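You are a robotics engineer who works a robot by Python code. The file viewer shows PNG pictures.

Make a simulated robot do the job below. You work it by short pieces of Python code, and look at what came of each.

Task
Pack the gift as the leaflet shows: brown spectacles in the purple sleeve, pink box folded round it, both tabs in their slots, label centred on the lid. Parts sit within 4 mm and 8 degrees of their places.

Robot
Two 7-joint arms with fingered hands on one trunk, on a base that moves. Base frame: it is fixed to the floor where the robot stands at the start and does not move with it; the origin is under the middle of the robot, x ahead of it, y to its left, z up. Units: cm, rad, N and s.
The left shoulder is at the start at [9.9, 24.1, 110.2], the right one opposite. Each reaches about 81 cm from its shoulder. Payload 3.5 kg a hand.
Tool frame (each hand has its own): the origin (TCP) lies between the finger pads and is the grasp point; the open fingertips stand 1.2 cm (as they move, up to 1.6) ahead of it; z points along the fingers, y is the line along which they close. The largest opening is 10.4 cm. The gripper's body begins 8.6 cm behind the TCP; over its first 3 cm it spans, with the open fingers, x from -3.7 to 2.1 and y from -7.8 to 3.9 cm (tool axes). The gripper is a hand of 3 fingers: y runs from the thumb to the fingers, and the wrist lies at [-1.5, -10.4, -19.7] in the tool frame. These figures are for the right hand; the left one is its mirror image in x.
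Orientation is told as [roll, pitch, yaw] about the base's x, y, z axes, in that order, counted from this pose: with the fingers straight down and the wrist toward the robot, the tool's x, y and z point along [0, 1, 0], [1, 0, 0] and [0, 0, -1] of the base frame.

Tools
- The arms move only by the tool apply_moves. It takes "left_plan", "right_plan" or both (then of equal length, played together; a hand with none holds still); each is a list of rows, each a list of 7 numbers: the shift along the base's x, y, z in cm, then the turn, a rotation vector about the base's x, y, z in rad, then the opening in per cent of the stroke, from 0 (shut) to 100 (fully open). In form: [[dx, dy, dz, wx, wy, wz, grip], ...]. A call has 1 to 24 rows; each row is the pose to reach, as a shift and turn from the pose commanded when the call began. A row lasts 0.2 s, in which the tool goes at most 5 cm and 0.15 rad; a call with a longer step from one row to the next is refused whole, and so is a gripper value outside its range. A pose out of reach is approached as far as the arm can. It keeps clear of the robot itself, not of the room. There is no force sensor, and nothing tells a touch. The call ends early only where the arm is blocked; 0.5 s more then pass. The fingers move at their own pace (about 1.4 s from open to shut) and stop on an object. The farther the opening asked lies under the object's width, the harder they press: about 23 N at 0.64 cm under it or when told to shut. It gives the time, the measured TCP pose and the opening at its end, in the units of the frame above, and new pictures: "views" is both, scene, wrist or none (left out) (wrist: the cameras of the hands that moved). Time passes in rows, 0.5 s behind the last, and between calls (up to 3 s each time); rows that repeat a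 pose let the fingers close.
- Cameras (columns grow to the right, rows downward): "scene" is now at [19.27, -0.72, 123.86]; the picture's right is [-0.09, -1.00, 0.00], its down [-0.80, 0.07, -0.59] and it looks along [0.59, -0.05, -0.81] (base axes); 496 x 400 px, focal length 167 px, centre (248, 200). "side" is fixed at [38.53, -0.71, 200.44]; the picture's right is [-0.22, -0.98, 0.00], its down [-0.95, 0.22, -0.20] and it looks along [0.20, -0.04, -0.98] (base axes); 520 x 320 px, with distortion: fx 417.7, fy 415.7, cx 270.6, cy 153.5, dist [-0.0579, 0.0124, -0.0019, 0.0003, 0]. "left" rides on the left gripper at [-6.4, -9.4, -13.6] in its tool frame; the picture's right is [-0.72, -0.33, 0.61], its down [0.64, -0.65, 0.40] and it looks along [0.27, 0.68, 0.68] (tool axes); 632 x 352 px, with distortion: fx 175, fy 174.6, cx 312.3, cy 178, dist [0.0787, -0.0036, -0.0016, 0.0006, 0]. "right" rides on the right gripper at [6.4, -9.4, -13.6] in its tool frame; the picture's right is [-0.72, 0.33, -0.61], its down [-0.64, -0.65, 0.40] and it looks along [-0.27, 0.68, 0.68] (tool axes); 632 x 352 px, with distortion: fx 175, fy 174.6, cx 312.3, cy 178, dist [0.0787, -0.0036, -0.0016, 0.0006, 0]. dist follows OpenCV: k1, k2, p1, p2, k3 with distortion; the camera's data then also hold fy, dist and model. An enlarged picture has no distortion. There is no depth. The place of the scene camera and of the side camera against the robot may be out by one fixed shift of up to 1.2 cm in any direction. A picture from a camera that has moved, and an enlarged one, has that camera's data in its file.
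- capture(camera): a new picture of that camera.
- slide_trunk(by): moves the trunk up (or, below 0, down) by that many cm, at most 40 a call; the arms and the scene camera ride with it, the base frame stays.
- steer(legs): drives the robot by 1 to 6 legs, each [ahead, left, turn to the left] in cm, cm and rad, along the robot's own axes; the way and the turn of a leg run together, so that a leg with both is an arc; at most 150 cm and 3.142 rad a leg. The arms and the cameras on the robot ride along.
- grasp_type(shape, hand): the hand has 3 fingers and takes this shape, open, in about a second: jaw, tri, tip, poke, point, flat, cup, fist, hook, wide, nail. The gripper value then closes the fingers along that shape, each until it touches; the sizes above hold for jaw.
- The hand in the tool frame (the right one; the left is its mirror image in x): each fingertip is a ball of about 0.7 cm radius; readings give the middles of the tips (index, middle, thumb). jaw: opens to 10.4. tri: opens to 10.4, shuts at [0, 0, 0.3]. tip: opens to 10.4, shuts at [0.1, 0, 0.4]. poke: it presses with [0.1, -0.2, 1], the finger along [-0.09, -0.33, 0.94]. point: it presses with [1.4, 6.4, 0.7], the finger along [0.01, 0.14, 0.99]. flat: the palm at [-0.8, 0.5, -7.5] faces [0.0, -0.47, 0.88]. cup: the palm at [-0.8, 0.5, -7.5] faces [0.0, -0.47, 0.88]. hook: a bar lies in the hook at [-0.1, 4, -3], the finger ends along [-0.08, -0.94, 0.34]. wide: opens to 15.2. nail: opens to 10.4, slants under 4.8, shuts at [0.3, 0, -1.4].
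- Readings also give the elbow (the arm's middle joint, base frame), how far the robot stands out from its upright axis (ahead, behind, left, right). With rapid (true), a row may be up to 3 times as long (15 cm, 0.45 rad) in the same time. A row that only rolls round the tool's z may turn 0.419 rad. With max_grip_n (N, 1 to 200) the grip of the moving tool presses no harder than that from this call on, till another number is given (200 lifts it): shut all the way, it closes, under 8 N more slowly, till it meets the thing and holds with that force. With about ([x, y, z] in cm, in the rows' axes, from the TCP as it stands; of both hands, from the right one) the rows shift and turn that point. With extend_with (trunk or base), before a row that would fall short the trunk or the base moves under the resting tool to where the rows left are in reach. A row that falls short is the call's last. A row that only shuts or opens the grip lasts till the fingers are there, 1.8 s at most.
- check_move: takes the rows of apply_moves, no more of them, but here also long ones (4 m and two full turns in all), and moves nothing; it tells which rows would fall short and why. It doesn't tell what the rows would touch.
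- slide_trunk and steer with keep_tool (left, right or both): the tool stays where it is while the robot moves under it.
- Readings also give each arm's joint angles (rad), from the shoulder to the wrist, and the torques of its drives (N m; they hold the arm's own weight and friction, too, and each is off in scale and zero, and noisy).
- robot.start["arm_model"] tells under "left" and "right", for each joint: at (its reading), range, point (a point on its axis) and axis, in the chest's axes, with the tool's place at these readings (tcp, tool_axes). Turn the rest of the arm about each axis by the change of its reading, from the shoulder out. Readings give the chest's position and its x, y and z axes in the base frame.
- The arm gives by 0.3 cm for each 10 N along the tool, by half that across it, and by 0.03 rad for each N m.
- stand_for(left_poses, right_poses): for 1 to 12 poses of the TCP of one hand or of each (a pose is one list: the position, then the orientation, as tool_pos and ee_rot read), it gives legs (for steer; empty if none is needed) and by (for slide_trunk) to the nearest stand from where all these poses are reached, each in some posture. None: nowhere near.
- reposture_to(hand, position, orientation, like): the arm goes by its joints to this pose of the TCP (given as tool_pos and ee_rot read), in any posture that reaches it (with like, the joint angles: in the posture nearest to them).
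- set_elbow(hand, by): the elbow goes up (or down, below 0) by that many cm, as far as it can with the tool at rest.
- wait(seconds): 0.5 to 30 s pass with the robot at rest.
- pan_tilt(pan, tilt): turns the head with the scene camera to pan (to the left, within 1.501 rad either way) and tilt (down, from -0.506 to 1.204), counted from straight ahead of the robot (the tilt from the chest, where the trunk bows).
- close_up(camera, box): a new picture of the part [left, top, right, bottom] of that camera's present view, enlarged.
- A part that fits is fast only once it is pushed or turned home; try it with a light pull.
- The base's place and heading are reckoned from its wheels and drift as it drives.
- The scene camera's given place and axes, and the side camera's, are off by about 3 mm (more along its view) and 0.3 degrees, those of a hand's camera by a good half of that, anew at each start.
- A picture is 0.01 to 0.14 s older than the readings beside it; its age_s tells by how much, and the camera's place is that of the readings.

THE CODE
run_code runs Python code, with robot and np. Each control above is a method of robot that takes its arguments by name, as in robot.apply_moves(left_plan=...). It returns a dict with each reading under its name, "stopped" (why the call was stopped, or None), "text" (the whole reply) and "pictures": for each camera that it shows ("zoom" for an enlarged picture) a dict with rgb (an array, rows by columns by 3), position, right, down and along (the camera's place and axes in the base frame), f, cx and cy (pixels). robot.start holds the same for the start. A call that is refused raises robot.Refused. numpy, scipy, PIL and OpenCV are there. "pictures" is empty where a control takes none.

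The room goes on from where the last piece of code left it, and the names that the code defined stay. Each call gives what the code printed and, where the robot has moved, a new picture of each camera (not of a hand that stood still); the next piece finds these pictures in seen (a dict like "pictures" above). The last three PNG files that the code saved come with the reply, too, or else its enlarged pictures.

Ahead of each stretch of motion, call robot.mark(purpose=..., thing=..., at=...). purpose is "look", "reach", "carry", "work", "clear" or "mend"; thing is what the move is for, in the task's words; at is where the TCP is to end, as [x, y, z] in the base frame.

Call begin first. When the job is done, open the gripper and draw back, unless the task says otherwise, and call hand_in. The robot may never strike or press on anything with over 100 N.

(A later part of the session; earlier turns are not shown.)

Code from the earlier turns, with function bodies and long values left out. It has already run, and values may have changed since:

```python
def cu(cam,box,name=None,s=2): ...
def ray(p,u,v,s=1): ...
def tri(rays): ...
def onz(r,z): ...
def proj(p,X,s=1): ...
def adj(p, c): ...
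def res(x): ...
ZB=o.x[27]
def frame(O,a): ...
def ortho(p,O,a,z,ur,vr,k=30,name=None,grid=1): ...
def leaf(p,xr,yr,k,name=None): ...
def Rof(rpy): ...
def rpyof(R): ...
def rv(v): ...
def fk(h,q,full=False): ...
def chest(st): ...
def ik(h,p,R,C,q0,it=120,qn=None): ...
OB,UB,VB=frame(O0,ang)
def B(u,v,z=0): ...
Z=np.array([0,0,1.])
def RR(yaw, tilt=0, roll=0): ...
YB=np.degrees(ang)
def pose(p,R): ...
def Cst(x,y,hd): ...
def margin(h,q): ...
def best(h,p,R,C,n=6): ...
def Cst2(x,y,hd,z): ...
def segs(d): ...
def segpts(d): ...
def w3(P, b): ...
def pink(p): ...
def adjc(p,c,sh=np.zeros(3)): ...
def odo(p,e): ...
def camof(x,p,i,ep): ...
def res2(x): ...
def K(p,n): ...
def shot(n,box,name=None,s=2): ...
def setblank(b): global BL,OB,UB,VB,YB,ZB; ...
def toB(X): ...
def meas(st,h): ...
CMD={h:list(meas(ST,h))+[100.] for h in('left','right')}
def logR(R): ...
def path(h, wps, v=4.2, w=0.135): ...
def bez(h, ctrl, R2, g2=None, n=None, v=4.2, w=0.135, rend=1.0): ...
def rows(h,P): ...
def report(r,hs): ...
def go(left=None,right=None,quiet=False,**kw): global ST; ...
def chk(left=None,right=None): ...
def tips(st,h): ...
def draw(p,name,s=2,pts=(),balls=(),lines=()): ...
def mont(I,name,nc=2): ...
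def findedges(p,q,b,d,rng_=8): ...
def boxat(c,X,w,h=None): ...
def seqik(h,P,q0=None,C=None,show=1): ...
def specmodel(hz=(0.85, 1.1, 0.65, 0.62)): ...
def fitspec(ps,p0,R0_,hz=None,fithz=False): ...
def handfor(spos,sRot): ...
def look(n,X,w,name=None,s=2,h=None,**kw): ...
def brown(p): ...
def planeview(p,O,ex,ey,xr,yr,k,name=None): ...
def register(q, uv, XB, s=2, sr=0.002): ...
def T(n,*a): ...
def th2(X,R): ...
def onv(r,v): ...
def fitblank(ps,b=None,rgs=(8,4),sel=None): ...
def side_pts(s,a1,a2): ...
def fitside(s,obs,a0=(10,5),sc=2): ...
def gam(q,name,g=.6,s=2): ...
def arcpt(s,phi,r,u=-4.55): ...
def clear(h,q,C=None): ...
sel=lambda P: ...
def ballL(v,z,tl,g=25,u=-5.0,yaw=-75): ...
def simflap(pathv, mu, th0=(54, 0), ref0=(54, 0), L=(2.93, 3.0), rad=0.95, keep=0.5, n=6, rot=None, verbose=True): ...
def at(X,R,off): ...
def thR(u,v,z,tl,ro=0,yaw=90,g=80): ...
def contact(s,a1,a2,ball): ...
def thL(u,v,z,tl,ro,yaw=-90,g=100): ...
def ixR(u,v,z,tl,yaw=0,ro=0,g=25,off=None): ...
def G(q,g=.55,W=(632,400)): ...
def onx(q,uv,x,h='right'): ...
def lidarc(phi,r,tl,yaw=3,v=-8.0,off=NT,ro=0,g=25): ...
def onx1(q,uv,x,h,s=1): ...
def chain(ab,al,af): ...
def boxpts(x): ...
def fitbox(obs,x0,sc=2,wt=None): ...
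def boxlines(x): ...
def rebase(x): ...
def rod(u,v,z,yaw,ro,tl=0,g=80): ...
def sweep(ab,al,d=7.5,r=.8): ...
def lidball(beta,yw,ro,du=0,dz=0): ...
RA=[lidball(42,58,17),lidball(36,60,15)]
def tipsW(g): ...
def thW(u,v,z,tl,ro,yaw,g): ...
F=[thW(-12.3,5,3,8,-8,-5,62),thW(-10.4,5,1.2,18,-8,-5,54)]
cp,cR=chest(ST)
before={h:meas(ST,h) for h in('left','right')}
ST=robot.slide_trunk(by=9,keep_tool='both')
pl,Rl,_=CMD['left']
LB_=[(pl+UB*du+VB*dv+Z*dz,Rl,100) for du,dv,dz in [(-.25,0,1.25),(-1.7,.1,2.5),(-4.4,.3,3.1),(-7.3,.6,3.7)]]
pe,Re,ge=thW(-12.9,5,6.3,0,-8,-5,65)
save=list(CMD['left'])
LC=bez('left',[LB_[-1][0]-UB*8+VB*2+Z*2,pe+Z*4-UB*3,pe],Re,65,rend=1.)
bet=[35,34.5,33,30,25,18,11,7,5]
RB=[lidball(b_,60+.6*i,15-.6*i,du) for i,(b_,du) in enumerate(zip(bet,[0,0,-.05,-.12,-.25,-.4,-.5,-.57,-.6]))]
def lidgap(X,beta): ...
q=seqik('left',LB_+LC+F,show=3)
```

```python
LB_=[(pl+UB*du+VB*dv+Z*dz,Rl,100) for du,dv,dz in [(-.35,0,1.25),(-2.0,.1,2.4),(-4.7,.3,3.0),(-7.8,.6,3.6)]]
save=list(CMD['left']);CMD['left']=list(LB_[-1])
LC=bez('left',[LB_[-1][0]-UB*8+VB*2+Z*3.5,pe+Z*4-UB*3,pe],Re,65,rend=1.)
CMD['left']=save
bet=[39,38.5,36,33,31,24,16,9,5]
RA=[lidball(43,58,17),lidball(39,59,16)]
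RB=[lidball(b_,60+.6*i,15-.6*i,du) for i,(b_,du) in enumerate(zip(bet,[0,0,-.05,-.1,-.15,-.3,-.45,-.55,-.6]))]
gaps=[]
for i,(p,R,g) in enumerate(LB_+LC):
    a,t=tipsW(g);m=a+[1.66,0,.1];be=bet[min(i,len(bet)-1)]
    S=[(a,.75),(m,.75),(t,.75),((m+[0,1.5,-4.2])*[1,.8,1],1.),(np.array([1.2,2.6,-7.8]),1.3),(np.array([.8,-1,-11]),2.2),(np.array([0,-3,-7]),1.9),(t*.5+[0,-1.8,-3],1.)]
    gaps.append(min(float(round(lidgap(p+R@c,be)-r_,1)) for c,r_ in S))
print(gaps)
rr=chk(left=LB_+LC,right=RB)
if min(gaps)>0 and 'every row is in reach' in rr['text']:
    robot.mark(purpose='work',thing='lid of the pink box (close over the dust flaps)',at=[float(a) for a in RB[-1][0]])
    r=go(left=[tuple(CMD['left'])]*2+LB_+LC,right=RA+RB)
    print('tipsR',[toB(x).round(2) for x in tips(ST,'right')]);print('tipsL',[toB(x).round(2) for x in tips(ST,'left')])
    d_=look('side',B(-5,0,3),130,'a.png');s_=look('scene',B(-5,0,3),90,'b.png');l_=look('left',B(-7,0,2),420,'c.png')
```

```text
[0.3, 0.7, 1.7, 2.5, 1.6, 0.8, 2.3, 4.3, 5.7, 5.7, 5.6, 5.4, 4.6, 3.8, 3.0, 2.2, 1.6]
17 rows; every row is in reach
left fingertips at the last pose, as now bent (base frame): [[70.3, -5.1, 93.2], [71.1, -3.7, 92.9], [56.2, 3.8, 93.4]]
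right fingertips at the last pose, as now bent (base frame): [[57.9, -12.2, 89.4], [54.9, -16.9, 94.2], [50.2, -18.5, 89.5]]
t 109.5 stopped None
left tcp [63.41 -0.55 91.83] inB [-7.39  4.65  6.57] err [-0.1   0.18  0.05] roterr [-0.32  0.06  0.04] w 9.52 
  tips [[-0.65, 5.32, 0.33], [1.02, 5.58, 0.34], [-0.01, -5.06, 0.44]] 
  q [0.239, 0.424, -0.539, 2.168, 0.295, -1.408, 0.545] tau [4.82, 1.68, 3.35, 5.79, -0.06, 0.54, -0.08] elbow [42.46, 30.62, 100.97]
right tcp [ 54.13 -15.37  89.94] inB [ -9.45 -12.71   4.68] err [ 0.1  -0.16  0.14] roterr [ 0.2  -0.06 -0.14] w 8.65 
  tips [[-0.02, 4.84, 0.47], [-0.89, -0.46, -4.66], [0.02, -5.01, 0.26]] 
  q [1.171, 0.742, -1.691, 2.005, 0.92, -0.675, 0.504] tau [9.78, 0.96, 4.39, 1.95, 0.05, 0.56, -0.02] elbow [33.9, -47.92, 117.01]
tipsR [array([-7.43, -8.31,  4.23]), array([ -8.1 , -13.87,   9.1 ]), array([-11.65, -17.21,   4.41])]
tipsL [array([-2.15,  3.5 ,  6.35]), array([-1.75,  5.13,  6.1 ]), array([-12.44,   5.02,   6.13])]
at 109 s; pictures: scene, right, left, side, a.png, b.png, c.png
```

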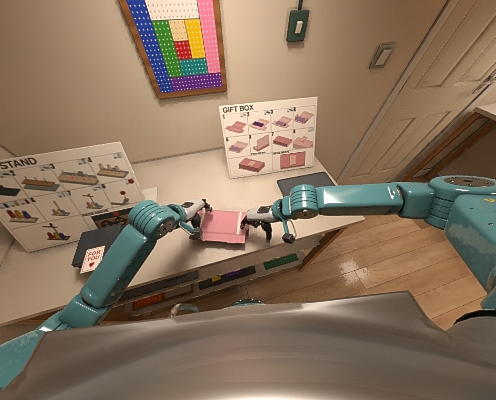

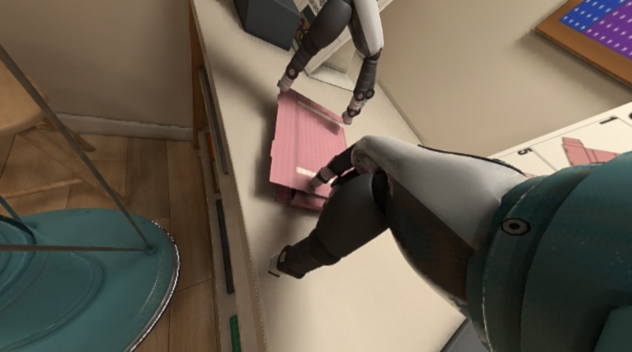

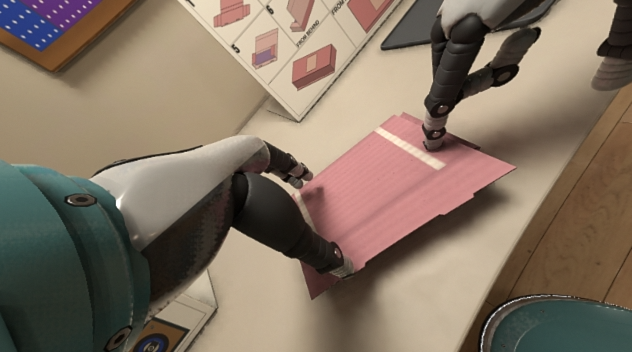

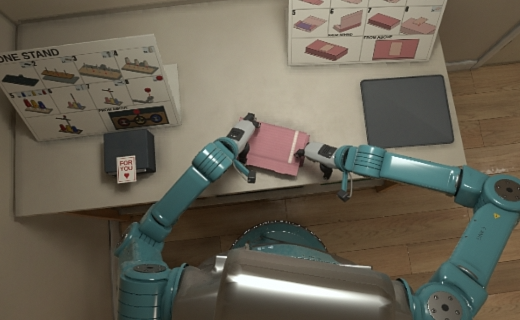

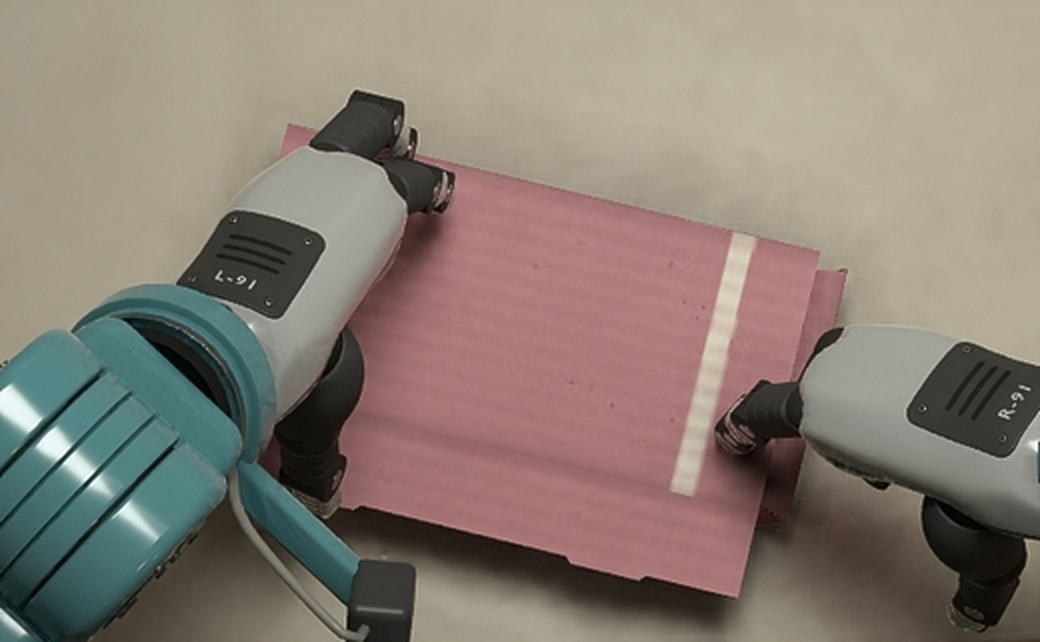

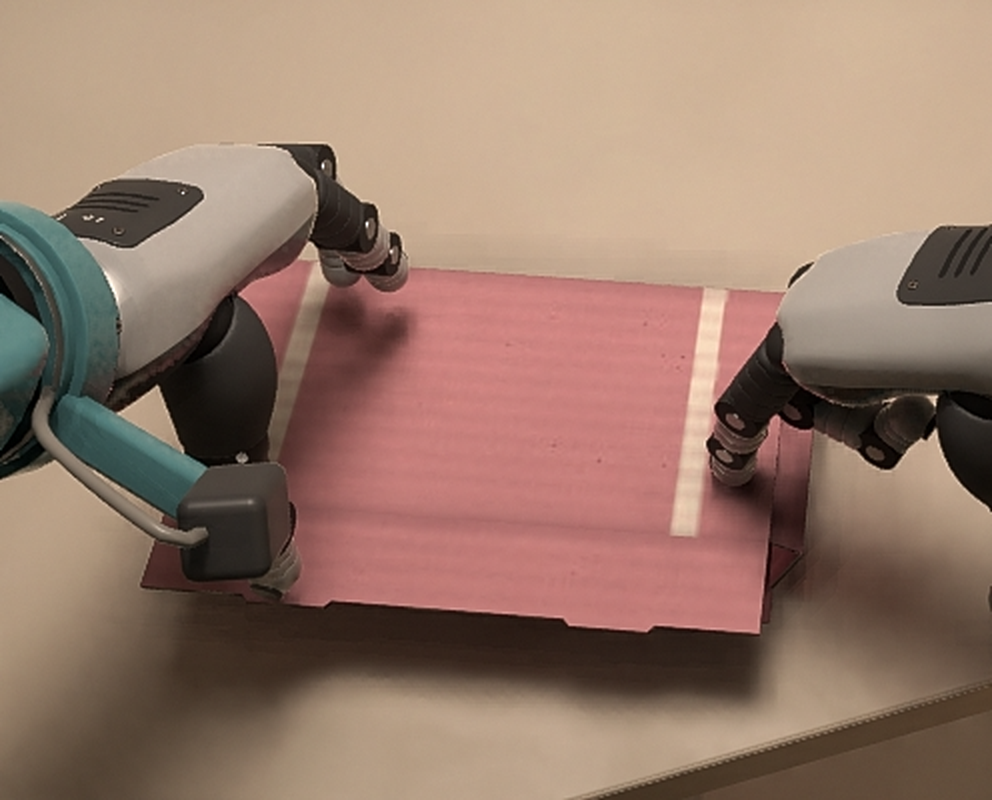

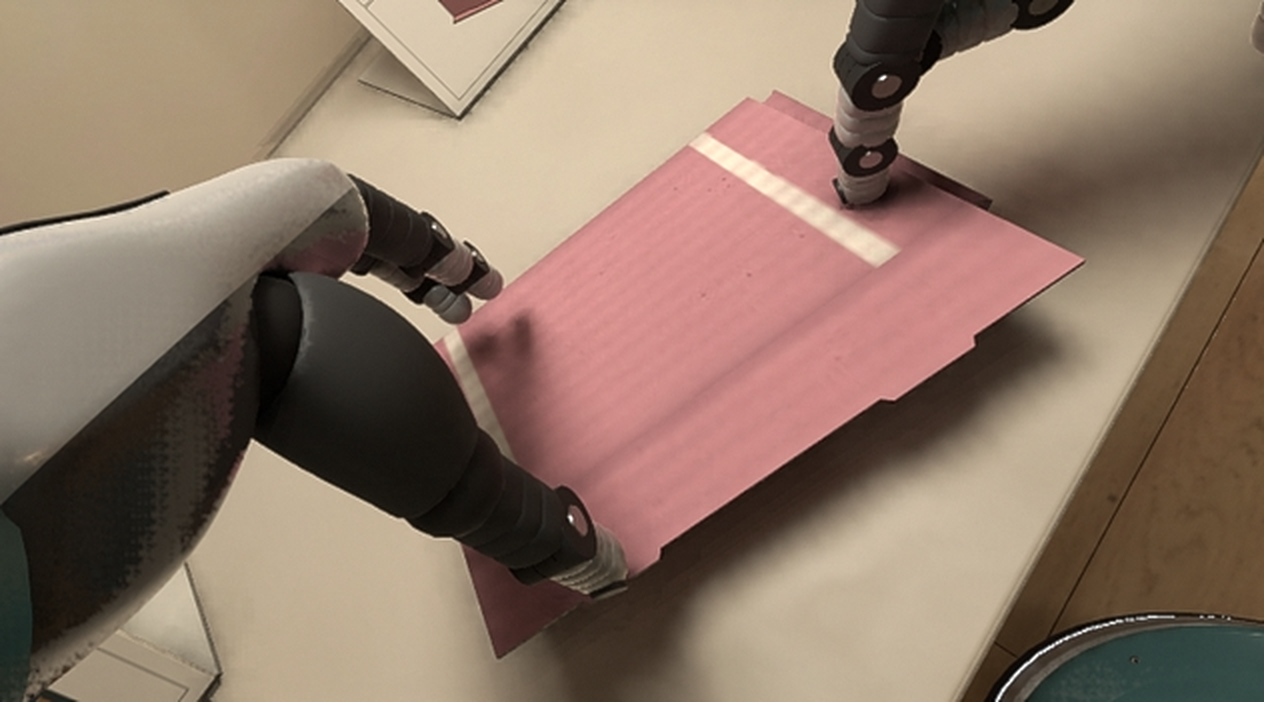

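```python
w_=look('right',B(-6,-9,2),220,'c.png')
z1=look('scene',B(-9,-9.6,2),30);gam(z1,'a.png',.6)
z2=look('side',B(-5,-9.6,2),60);gam(z2,'b.png',.6)
```

```text
at 109 s; pictures: c.png, a.png, b.png
```

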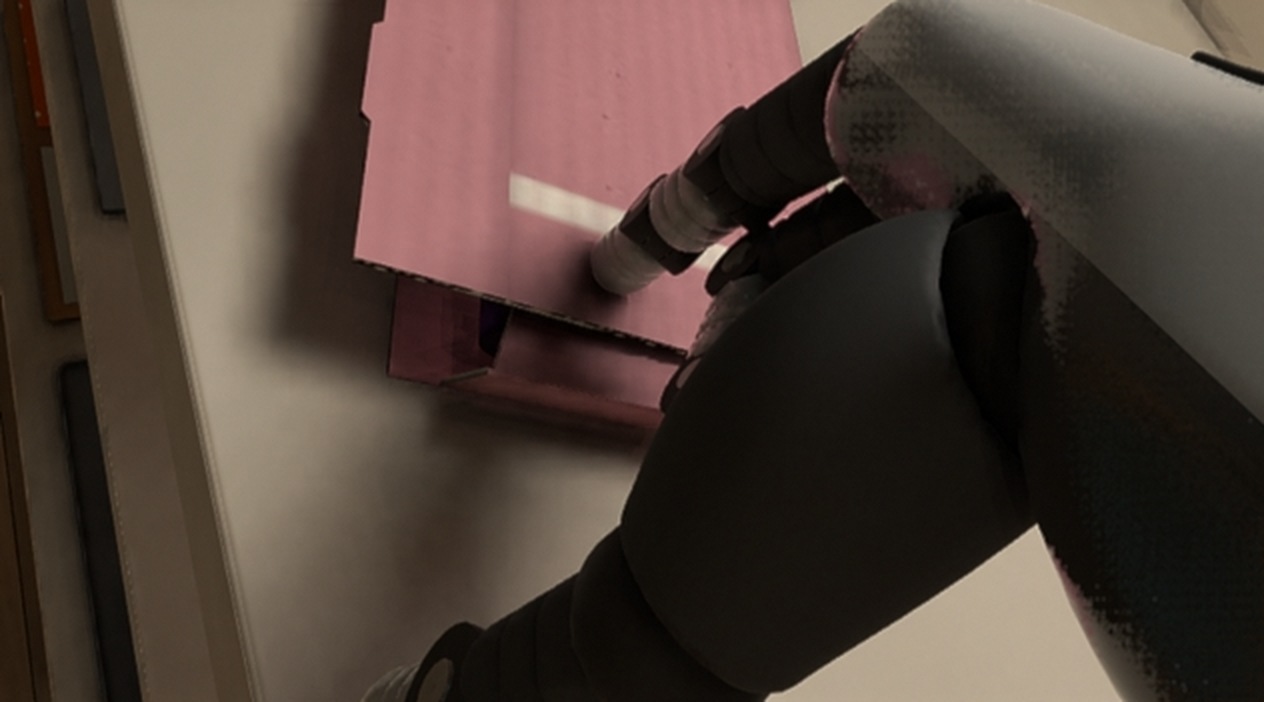

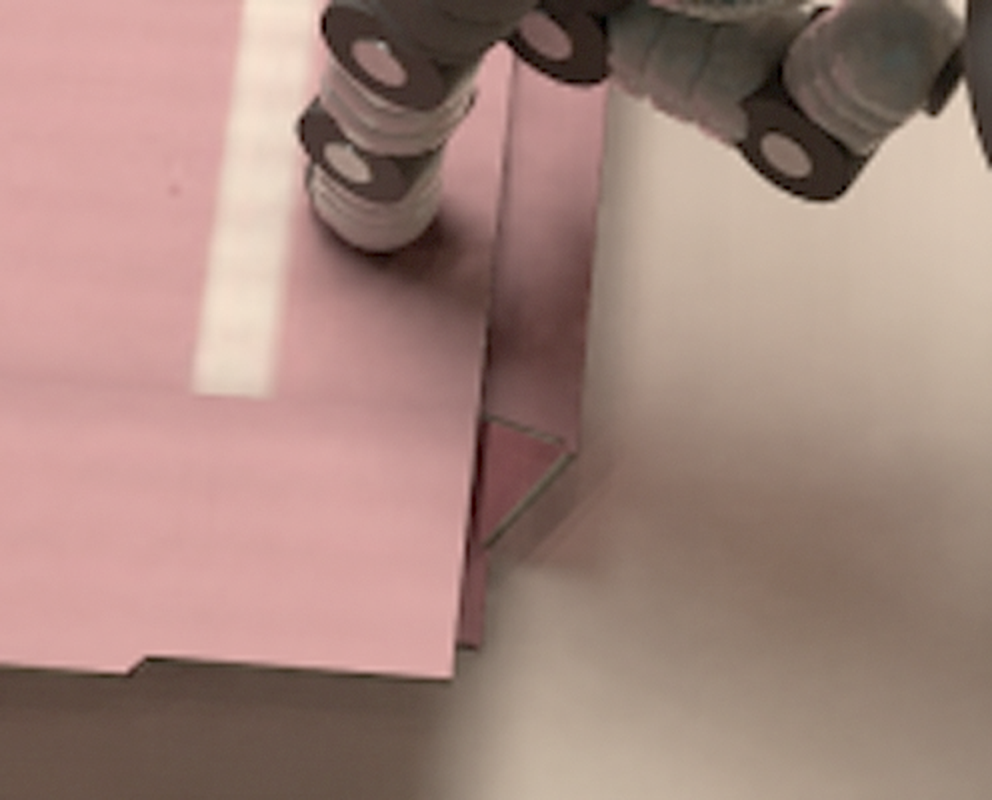

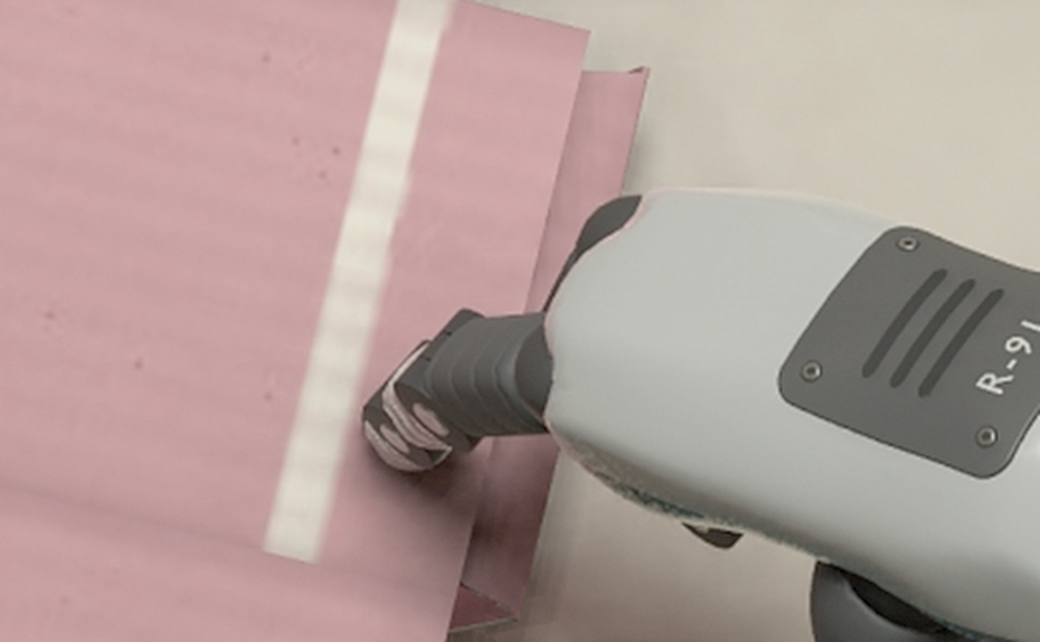

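```python
XB=fitbox([(s_,{'Ltip':(140,587),'Rtip':(759,633),'Rwn':(805,553),'Rbn':(769,622)}),(z1,{'Rtip':(453,677),'Rwn':(575,452),'Rbn':(482,648),'Rhn':(486,548)}),(d_,{'Lh1':(288,124),'Rh1':(820,252),'Rtip':(738,597),'Rwf':(847,269)}),(z2,{'Rh1':(589,31),'Rwf':(648,68),'Rwn':(518,620)}),(l_,{'Rh1':(750,97),'Rwf':(776,91),'Rtip':(1084,261),'Ltip':(498,657),'Rwn':(993,203)}),(w_,{'Rtip':(354,260),'Rbn':(387,375),'Rhn':(440,385),'Rwn':(492,371)})],[0,0,0,85,90,4,90,90,72,105])
print(chain(*XB[3:6]))
draw(l_,'c.png',2,lines=boxlines(XB));draw(d_,'a.png',2,lines=boxlines(XB));draw(w_,'b.png',2,lines=boxlines(XB));
T('stripeR front-out',(z1,273,397),(z2,318,562),(l_,902,251),(w_,510,206));T('stripeR back-out',(s_,727,290),(d_,757,237),(l_,706,132));T('Rh1',(d_,820,252),(l_,750,97));T('Rtip',(z1,453,677),(d_,738,597),(l_,1084,261),(w_,354,260));T('Ltip',(s_,140,587),(l_,498,657))
```

```text
base [-0.36 -0.14 -1.41] back,lid,front [86.8 86.8 15.1] L [90. 90.] R [ 69.8 105. ] cost 9.2
[[  0.     0.  ]
 [  0.18   3.29]
 [ -9.46   4.37]
 [-12.42   3.92]]
stripeR front-out [-9.92 -7.25  3.77] [0.02 0.02 0.08 0.04]
stripeR back-out [-0.38 -7.46  3.19] [0.06 0.06 0.1 ]
Rh1 [-0.42 -9.76  3.15] [0.08 0.08]
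Rtip [-13.01  -9.41   3.85] [0.04 0.04 0.07 0.02]
Ltip [-12.51   9.85   3.76] [0.01 0.01]
at 109 s; pictures: c.png, a.png, b.png
```

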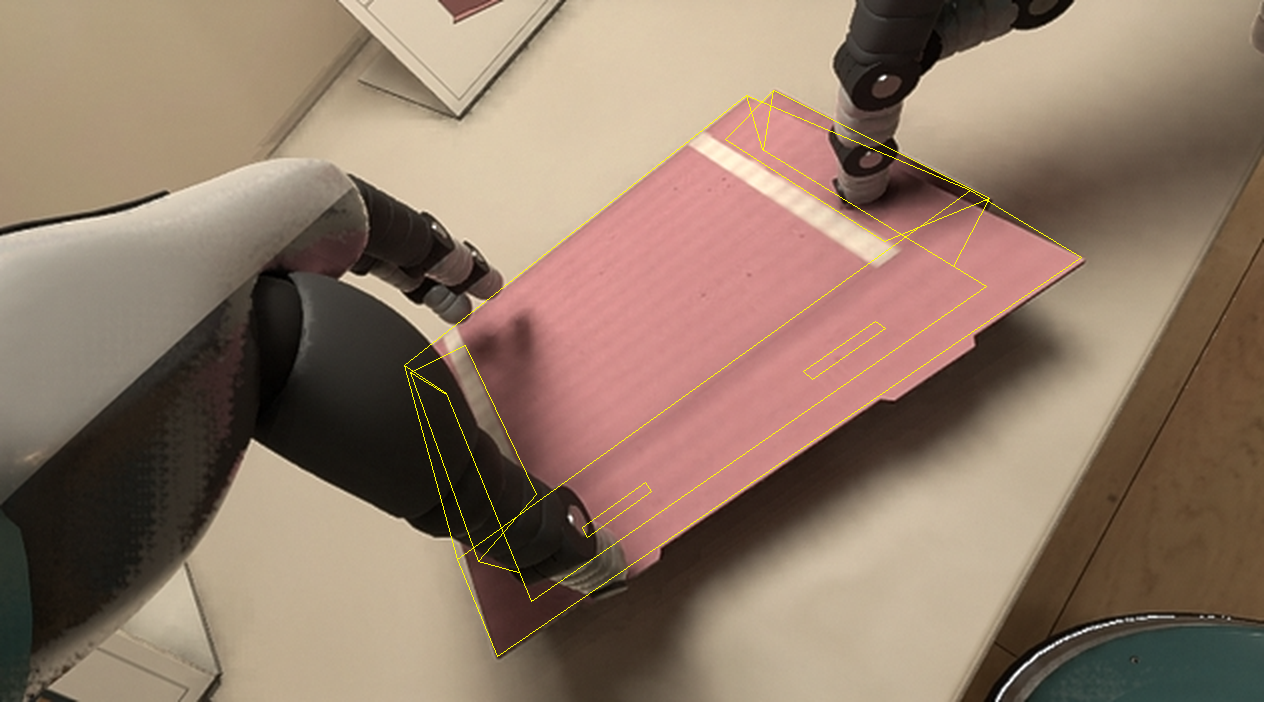

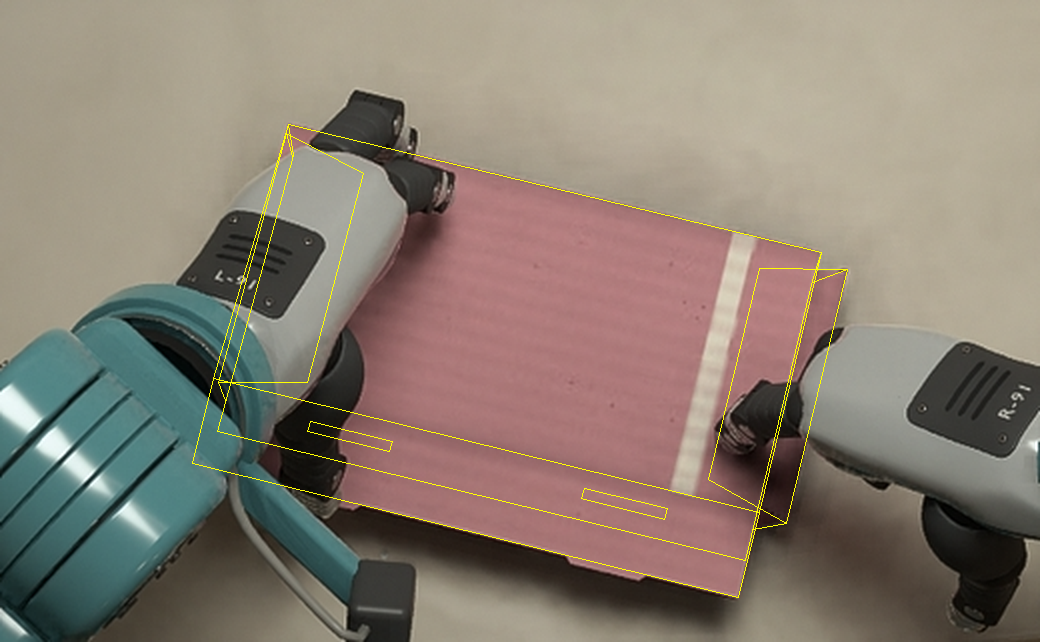

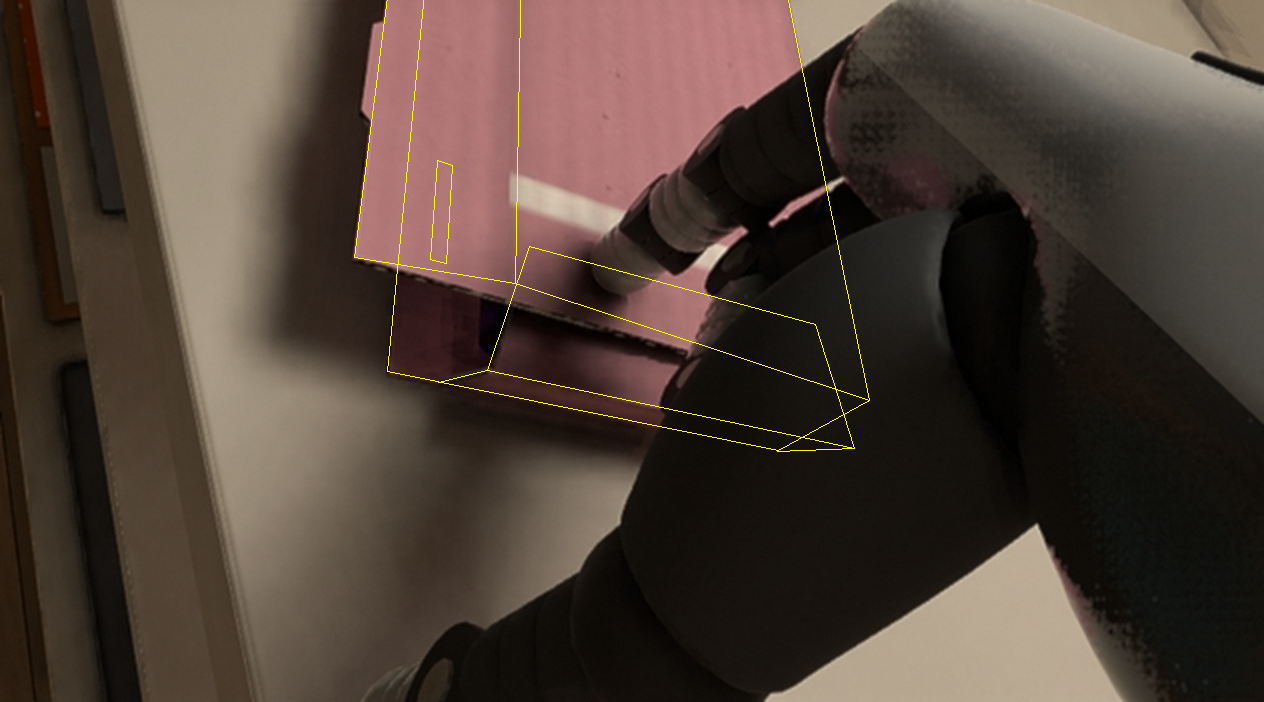

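```python
XB=rebase(XB)
LB,LL,LF=3.15,9.56,3.14
c=robot.capture(camera='left');print({k:c[k] for k in c if 'left_' in k})
tl_=tips(ST,'left');print([toB(x).round(2) for x in tl_],[toB(x).round(2) for x in tips(ST,'right')])
a=look('left',tl_[2],130,'a.png',balls=tl_);b_=look('left',tl_[0],100,'b.png',balls=tl_);c_=look('right',B(-6,5,5),170,'c.png',balls=tl_)
```

```text
{}
[array([-1.87,  3.6 ,  6.35]), array([-1.51,  5.23,  6.1 ]), array([-12.2 ,   4.86,   6.13])] [array([-6.87, -8.34,  4.23]), array([ -7.4 , -13.92,   9.1 ]), array([-10.87, -17.35,   4.41])]
at 109 s; pictures: a.png, b.png, c.png
```

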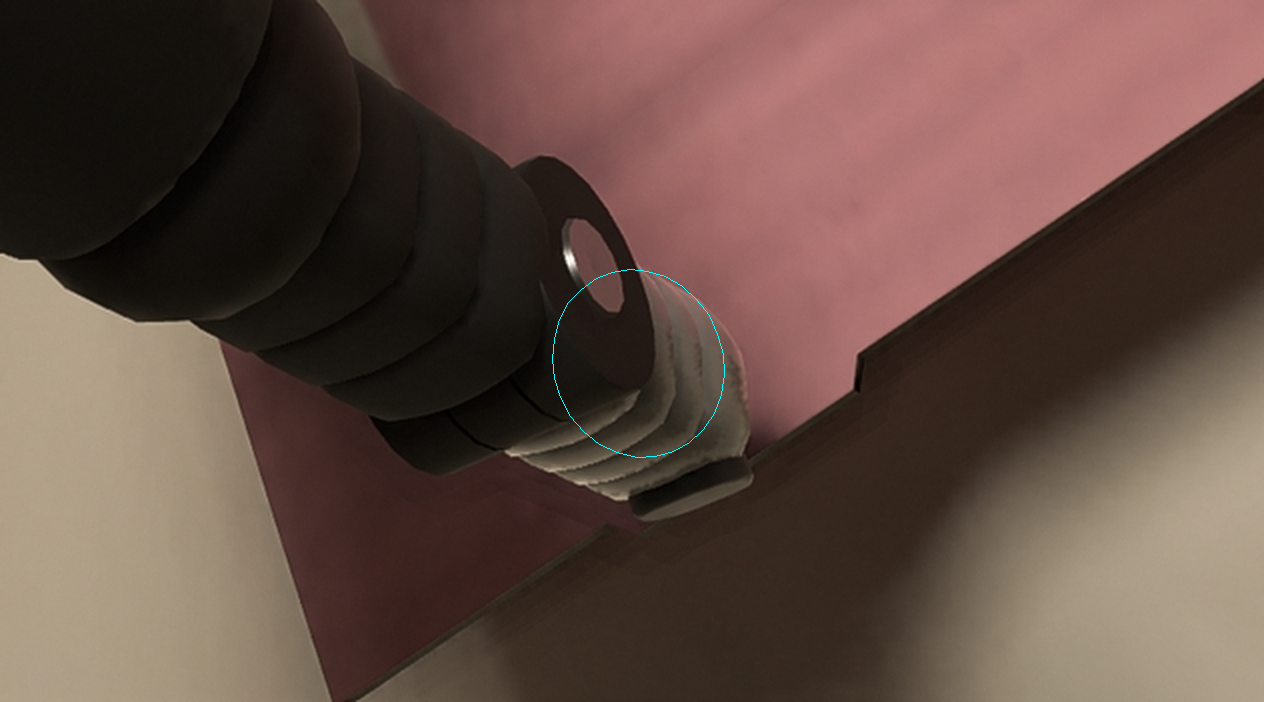

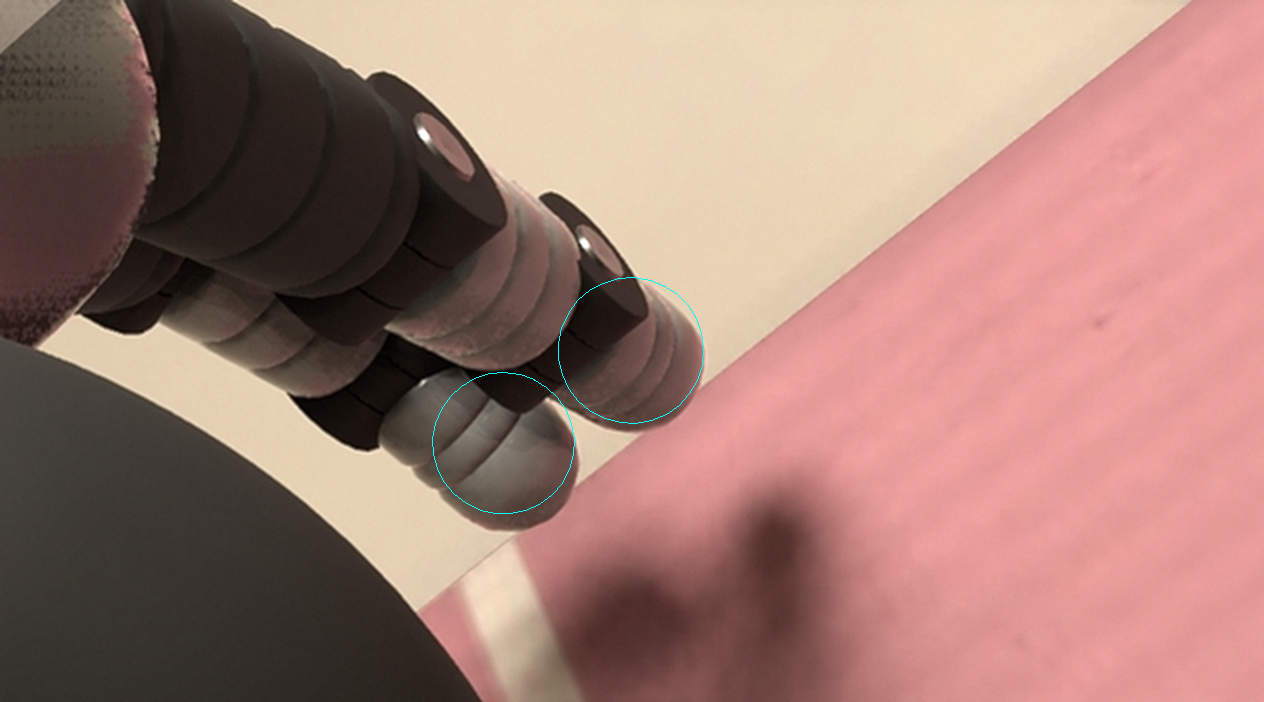

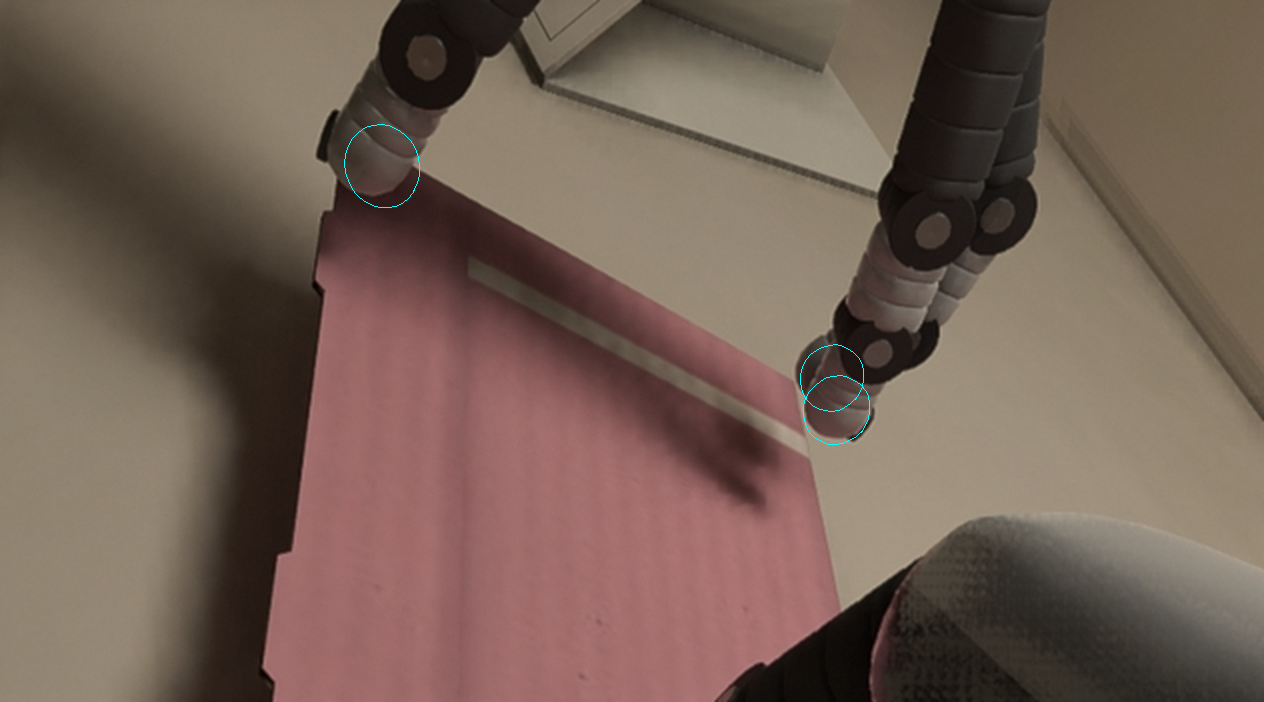

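```python
p,R=meas(ST,'left')
for nm,o in [('thumb IP cap',((a,594,264),(c_,426,57))),('thumb ball',((a,655,400),(c_,372,152))),('index DIP cap',((b_,598,252),(c_,877,352))),('index ball',((b_,630,356),(c_,838,406))),('index PIP cap',((b_,444,147),(c_,932,230)))]:
    X=T(nm,*o);print('   tool',(R.T@(X-p)).round(2))
T('tabL corner',(a,857,390),(c_,313,283));T('Lstripe',(c_,468,258),(c_,468,258)) if 0 else None
for uv in [(325,212),(313,283),(324,292),(292,551),(277,556),(262,668),(468,258),(468,276),(808,440),(795,380)]:
    print(uv,toB(onz(ray(c_,*uv,2),ZB+(3.15 if uv[0]>700 else 3.8))).round(2))
```

```text
thumb IP cap [-12.35   4.09   8.66] [0.03 0.03]
   tool [-1.14 -5.16 -1.95]
thumb ball [-12.52   4.83   6.3 ] [0.05 0.05]
   tool [-0.08 -5.38  0.28]
index DIP cap [-2.39  3.05  8.11] [0.05 0.05]
   tool [-1.47  4.84 -1.33]
index ball [-1.93  3.62  6.41] [0.04 0.04]
   tool [-0.64  5.26  0.26]
index PIP cap [-3.05  3.23 10.55] [0.05 0.05]
   tool [-1.7   4.18 -3.77]
tabL corner [-12.71   3.81   3.92] [0.01 0.01]
(325, 212) [-12.62   6.55   3.8 ]
(313, 283) [-12.67   4.     3.8 ]
(324, 292) [-12.43   3.87   3.8 ]
(292, 551) [-12.41  -3.38   3.8 ]
(277, 556) [-12.64  -3.61   3.8 ]
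(262, 668) [-12.64  -6.04   3.8 ]
(468, 258) [-9.39  7.32  3.8 ]
(468, 276) [-9.38  6.64  3.8 ]
(808, 440) [0.41 7.52 3.15]
(795, 380) [0.39 9.94 3.15]
at 109 s; pictures: none, as the robot has not moved
```

```python
def pinchL(tu,tz,fu,fz,v=5.05,g=None):
    d=np.hypot(fu-tu,fz-tz);gg=65-(10.78-d)/.152 if g is None else g;d=10.78-(65-gg)*.152
    tl=np.degrees(np.arctan2(fz-tz,fu-tu));R=RR(YB,tl,-1.5)
    return (at(B(tu,v,tz),R,[-.05,-d/2,.33]),R,gg)
W=[(-12.35,4.9,-1.57,4.4,5.05,65),(-12.35,3.75,-1.57,3.6,5.05,65),(-12.32,2.8,-1.57,3.5,5.05,65),(-12.0,2.05,-1.57,3.48),(-11.58,1.55,-1.57,3.48),(-10.95,1.68,-1.57,3.48),(-10.22,1.68,-1.57,3.48)]
PL=path('left',[pinchL(*w) for w in W]);print([round(g,1) for p,R,g in PL])
chk(left=PL)
robot.mark(purpose='work',thing='front wall of the pink box (fold down)',at=[float(a) for a in PL[-1][0]])
r=go(left=PL)
print('tipsR',[toB(x).round(2) for x in tips(ST,'right')]);print('tipsL',[toB(x).round(2) for x in tips(ST,'left')])
s_=look('scene',B(-6,0,2),80,'b.png');l_=look('left',B(-9,0,1),380,'c.png');w_=look('right',B(-8,-6,2),200,'a.png')
```

```text
[np.float64(65.0), np.float64(65.0), np.float64(65.0), np.float64(65.0), np.float64(63.3), np.float64(61.1), np.float64(56.9), np.float64(52.2)]
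8 rows; every row is in reach
left fingertips at the last pose, as now bent (base frame): [[69.0, -3.4, 88.9], [69.9, -2.0, 88.9], [60.2, 1.6, 86.7]]
t 111.5 stopped None
left tcp [64.51 -0.6  88.37] inB [-6.14  5.07  3.11] err [-0.19  0.02  0.21] roterr [ 0.06 -0.6   0.21] w 9.37 
  tips [[-0.64, 4.99, 0.49], [1.09, 5.31, 0.33], [-0.02, -4.78, 0.42]] 
  q [0.099, 0.421, -0.637, 2.119, -0.117, -1.141, 0.656] tau [2.42, 1.36, 3.01, 3.59, -0.02, 0.15, -0.08] elbow [38.35, 31.22, 100.01]
tipsR [array([-6.81, -8.32,  4.31]), array([ -7.37, -13.93,   9.08]), array([-10.84, -17.36,   4.4 ])]
tipsL [array([-1.15,  4.45,  3.7 ]), array([-0.88,  6.19,  3.89]), array([-10.72,   5.  ,   1.69])]
at 112 s; pictures: scene, right, left, side, b.png, c.png, a.png
```

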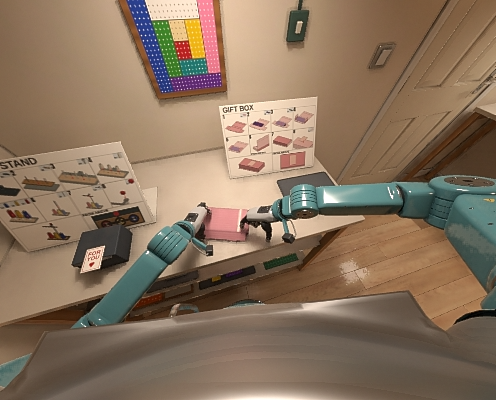

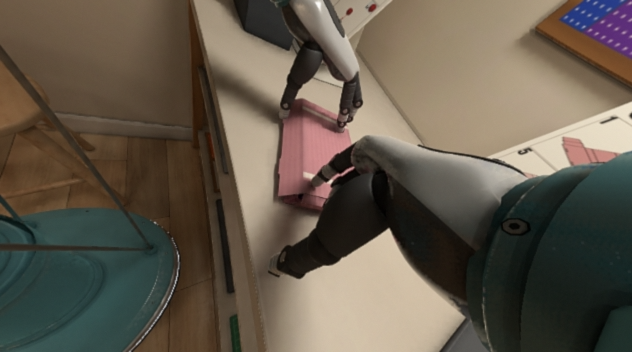

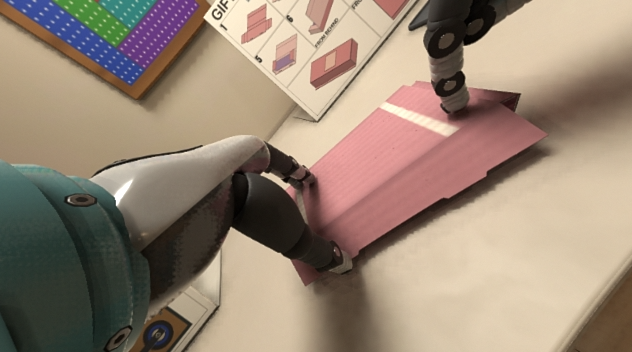

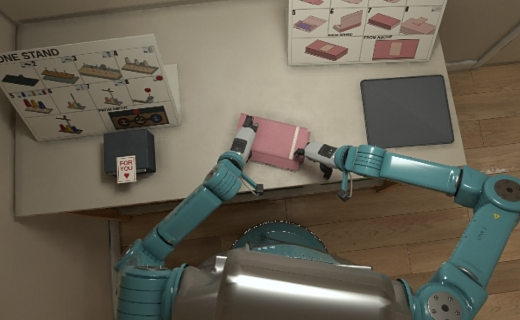

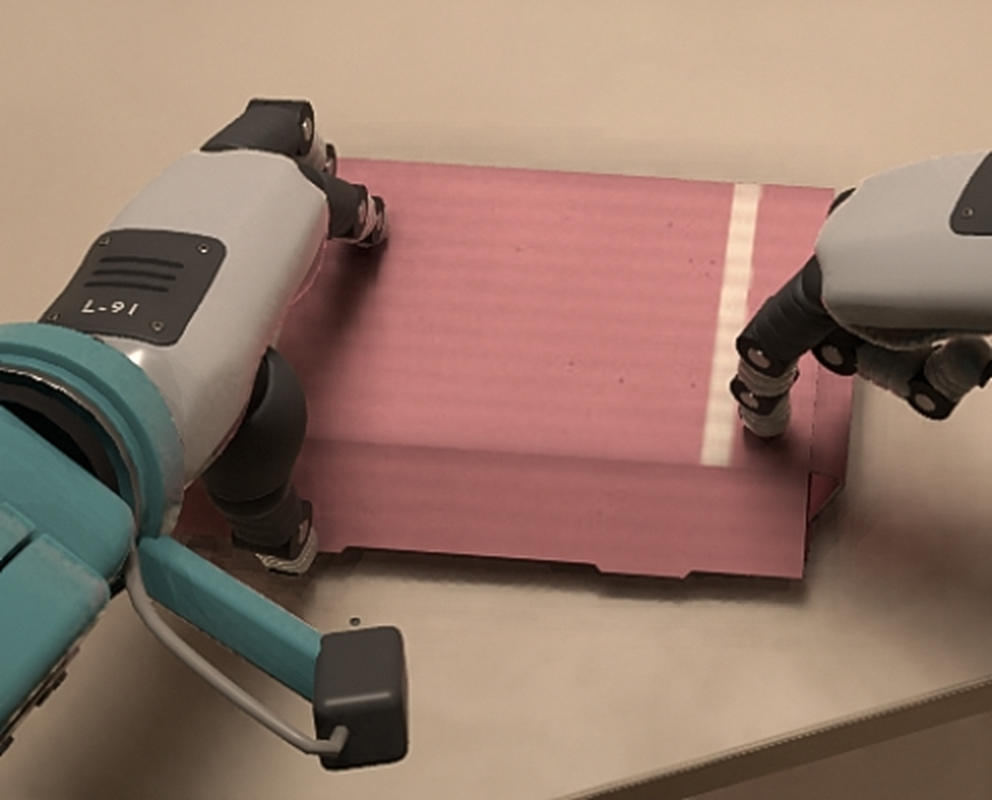

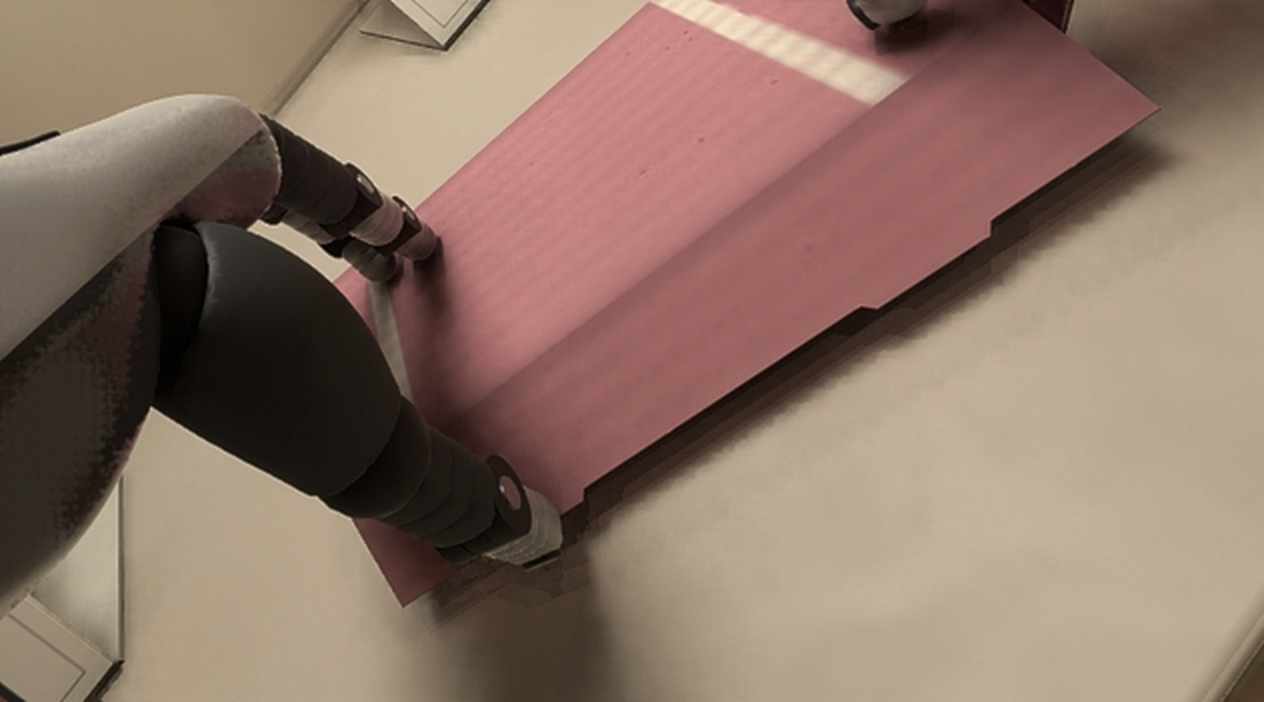

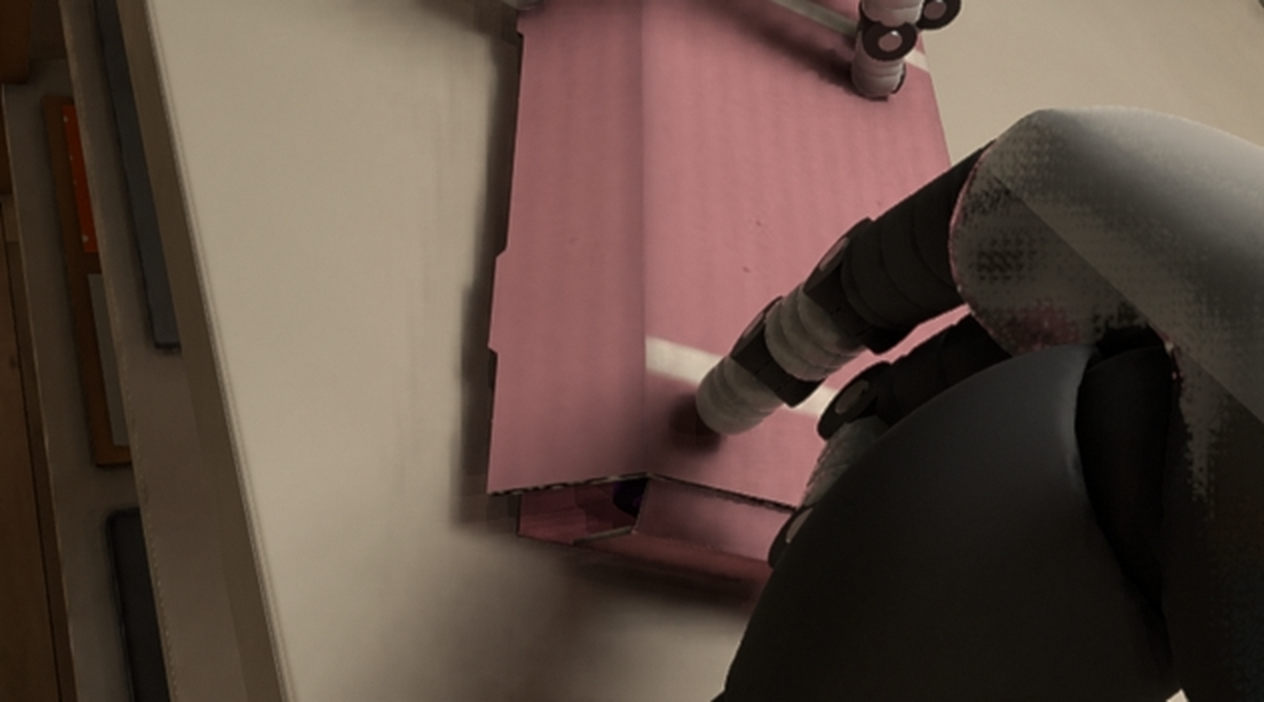

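```python
d_=look('side',B(-5,0,3),130,'a.png')
w2=look('right',B(-6,4,2),150,'b.png')
XB=fitbox([(s_,{'Rtip':(802,578),'Rwn':(843,479),'Rh1':(836,189),'Rh2':(808,470)}),(l_,{'Rtip':(1160,109),'Ltip':(403,607)}),(w_,{'Rtip':(487,494),'Rbn':(518,537),'Rhn':(577,542),'Rwn':(637,531),'Rh2':(647,471)})],[0,0,0,75,100,45,90,90,70,105])
print(chain(*XB[3:6]))
T('stripe',(s_,728,466),(l_,908,79),(w_,646,371));T('Rtip',(s_,802,578),(l_,1160,109),(w_,487,494));print(ST['text'])
```

```text
base [ 1.1  -0.02  0.15] back,lid,front [85.4 93.7 41.4] L [90. 90.] R [ 71.2 105. ] cost 5.2
[[  0.     0.  ]
 [  0.25   3.14]
 [ -9.31   3.29]
 [-11.7    1.25]]
stripe [-8.21 -7.35  3.24] [0.1  0.1  0.04]
Rtip [-10.59  -9.65   1.29] [0.1  0.11 0.06]
t: 111.5
left_tool_pos: [64.51, -0.6, 88.37]
left_ee_rot: [-0.021, -0.214, -0.458]
left_gripper_width: 9.37
left_shape: wide
left_fingertips: [[-0.64, 4.99, 0.49], [1.09, 5.31, 0.33], [-0.02, -4.78, 0.42]]
left_joint angles: [0.099, 0.421, -0.637, 2.119, -0.117, -1.141, 0.656]
left_joint torques: [2.42, 1.36, 3.01, 3.59, -0.02, 0.15, -0.08]
left_elbow: [38.35, 31.22, 100.01]
right_tool_pos: [54.15, -15.4, 89.92]
right_ee_rot: [0.18, -0.002, 0.687]
right_gripper_width: 8.22
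right_shape: nail
right_fingertips: [[-0.01, 4.89, 0.36], [-0.89, -0.46, -4.66], [0.02, -5.01, 0.26]]
right_joint angles: [1.171, 0.74, -1.691, 2.004, 0.923, -0.675, 0.503]
right_joint torques: [10.0, 1.08, 5.07, 2.25, -0.01, 0.68, 0.03]
right_elbow: [33.79, -48.14, 117.28]
left joints allow a turn about the tool's z of: [4.887, -0.698]
trunk travel left (down, up): [-37.9, 37.5]
robot x, y, heading: [21.3, 0.07, -0.292]
stands out: [48.6, 24.0, 41.9, 48.7]
chest position: [23.71, -0.64, 128.29]
chest axes: [[0.9551, -0.2869, -0.0734], [0.2877, 0.9577, 0.0001], [0.0703, -0.0212, 0.9973]]
head pan, tilt: [-0.091, 0.941]
at 112 s; pictures: a.png, b.png
```

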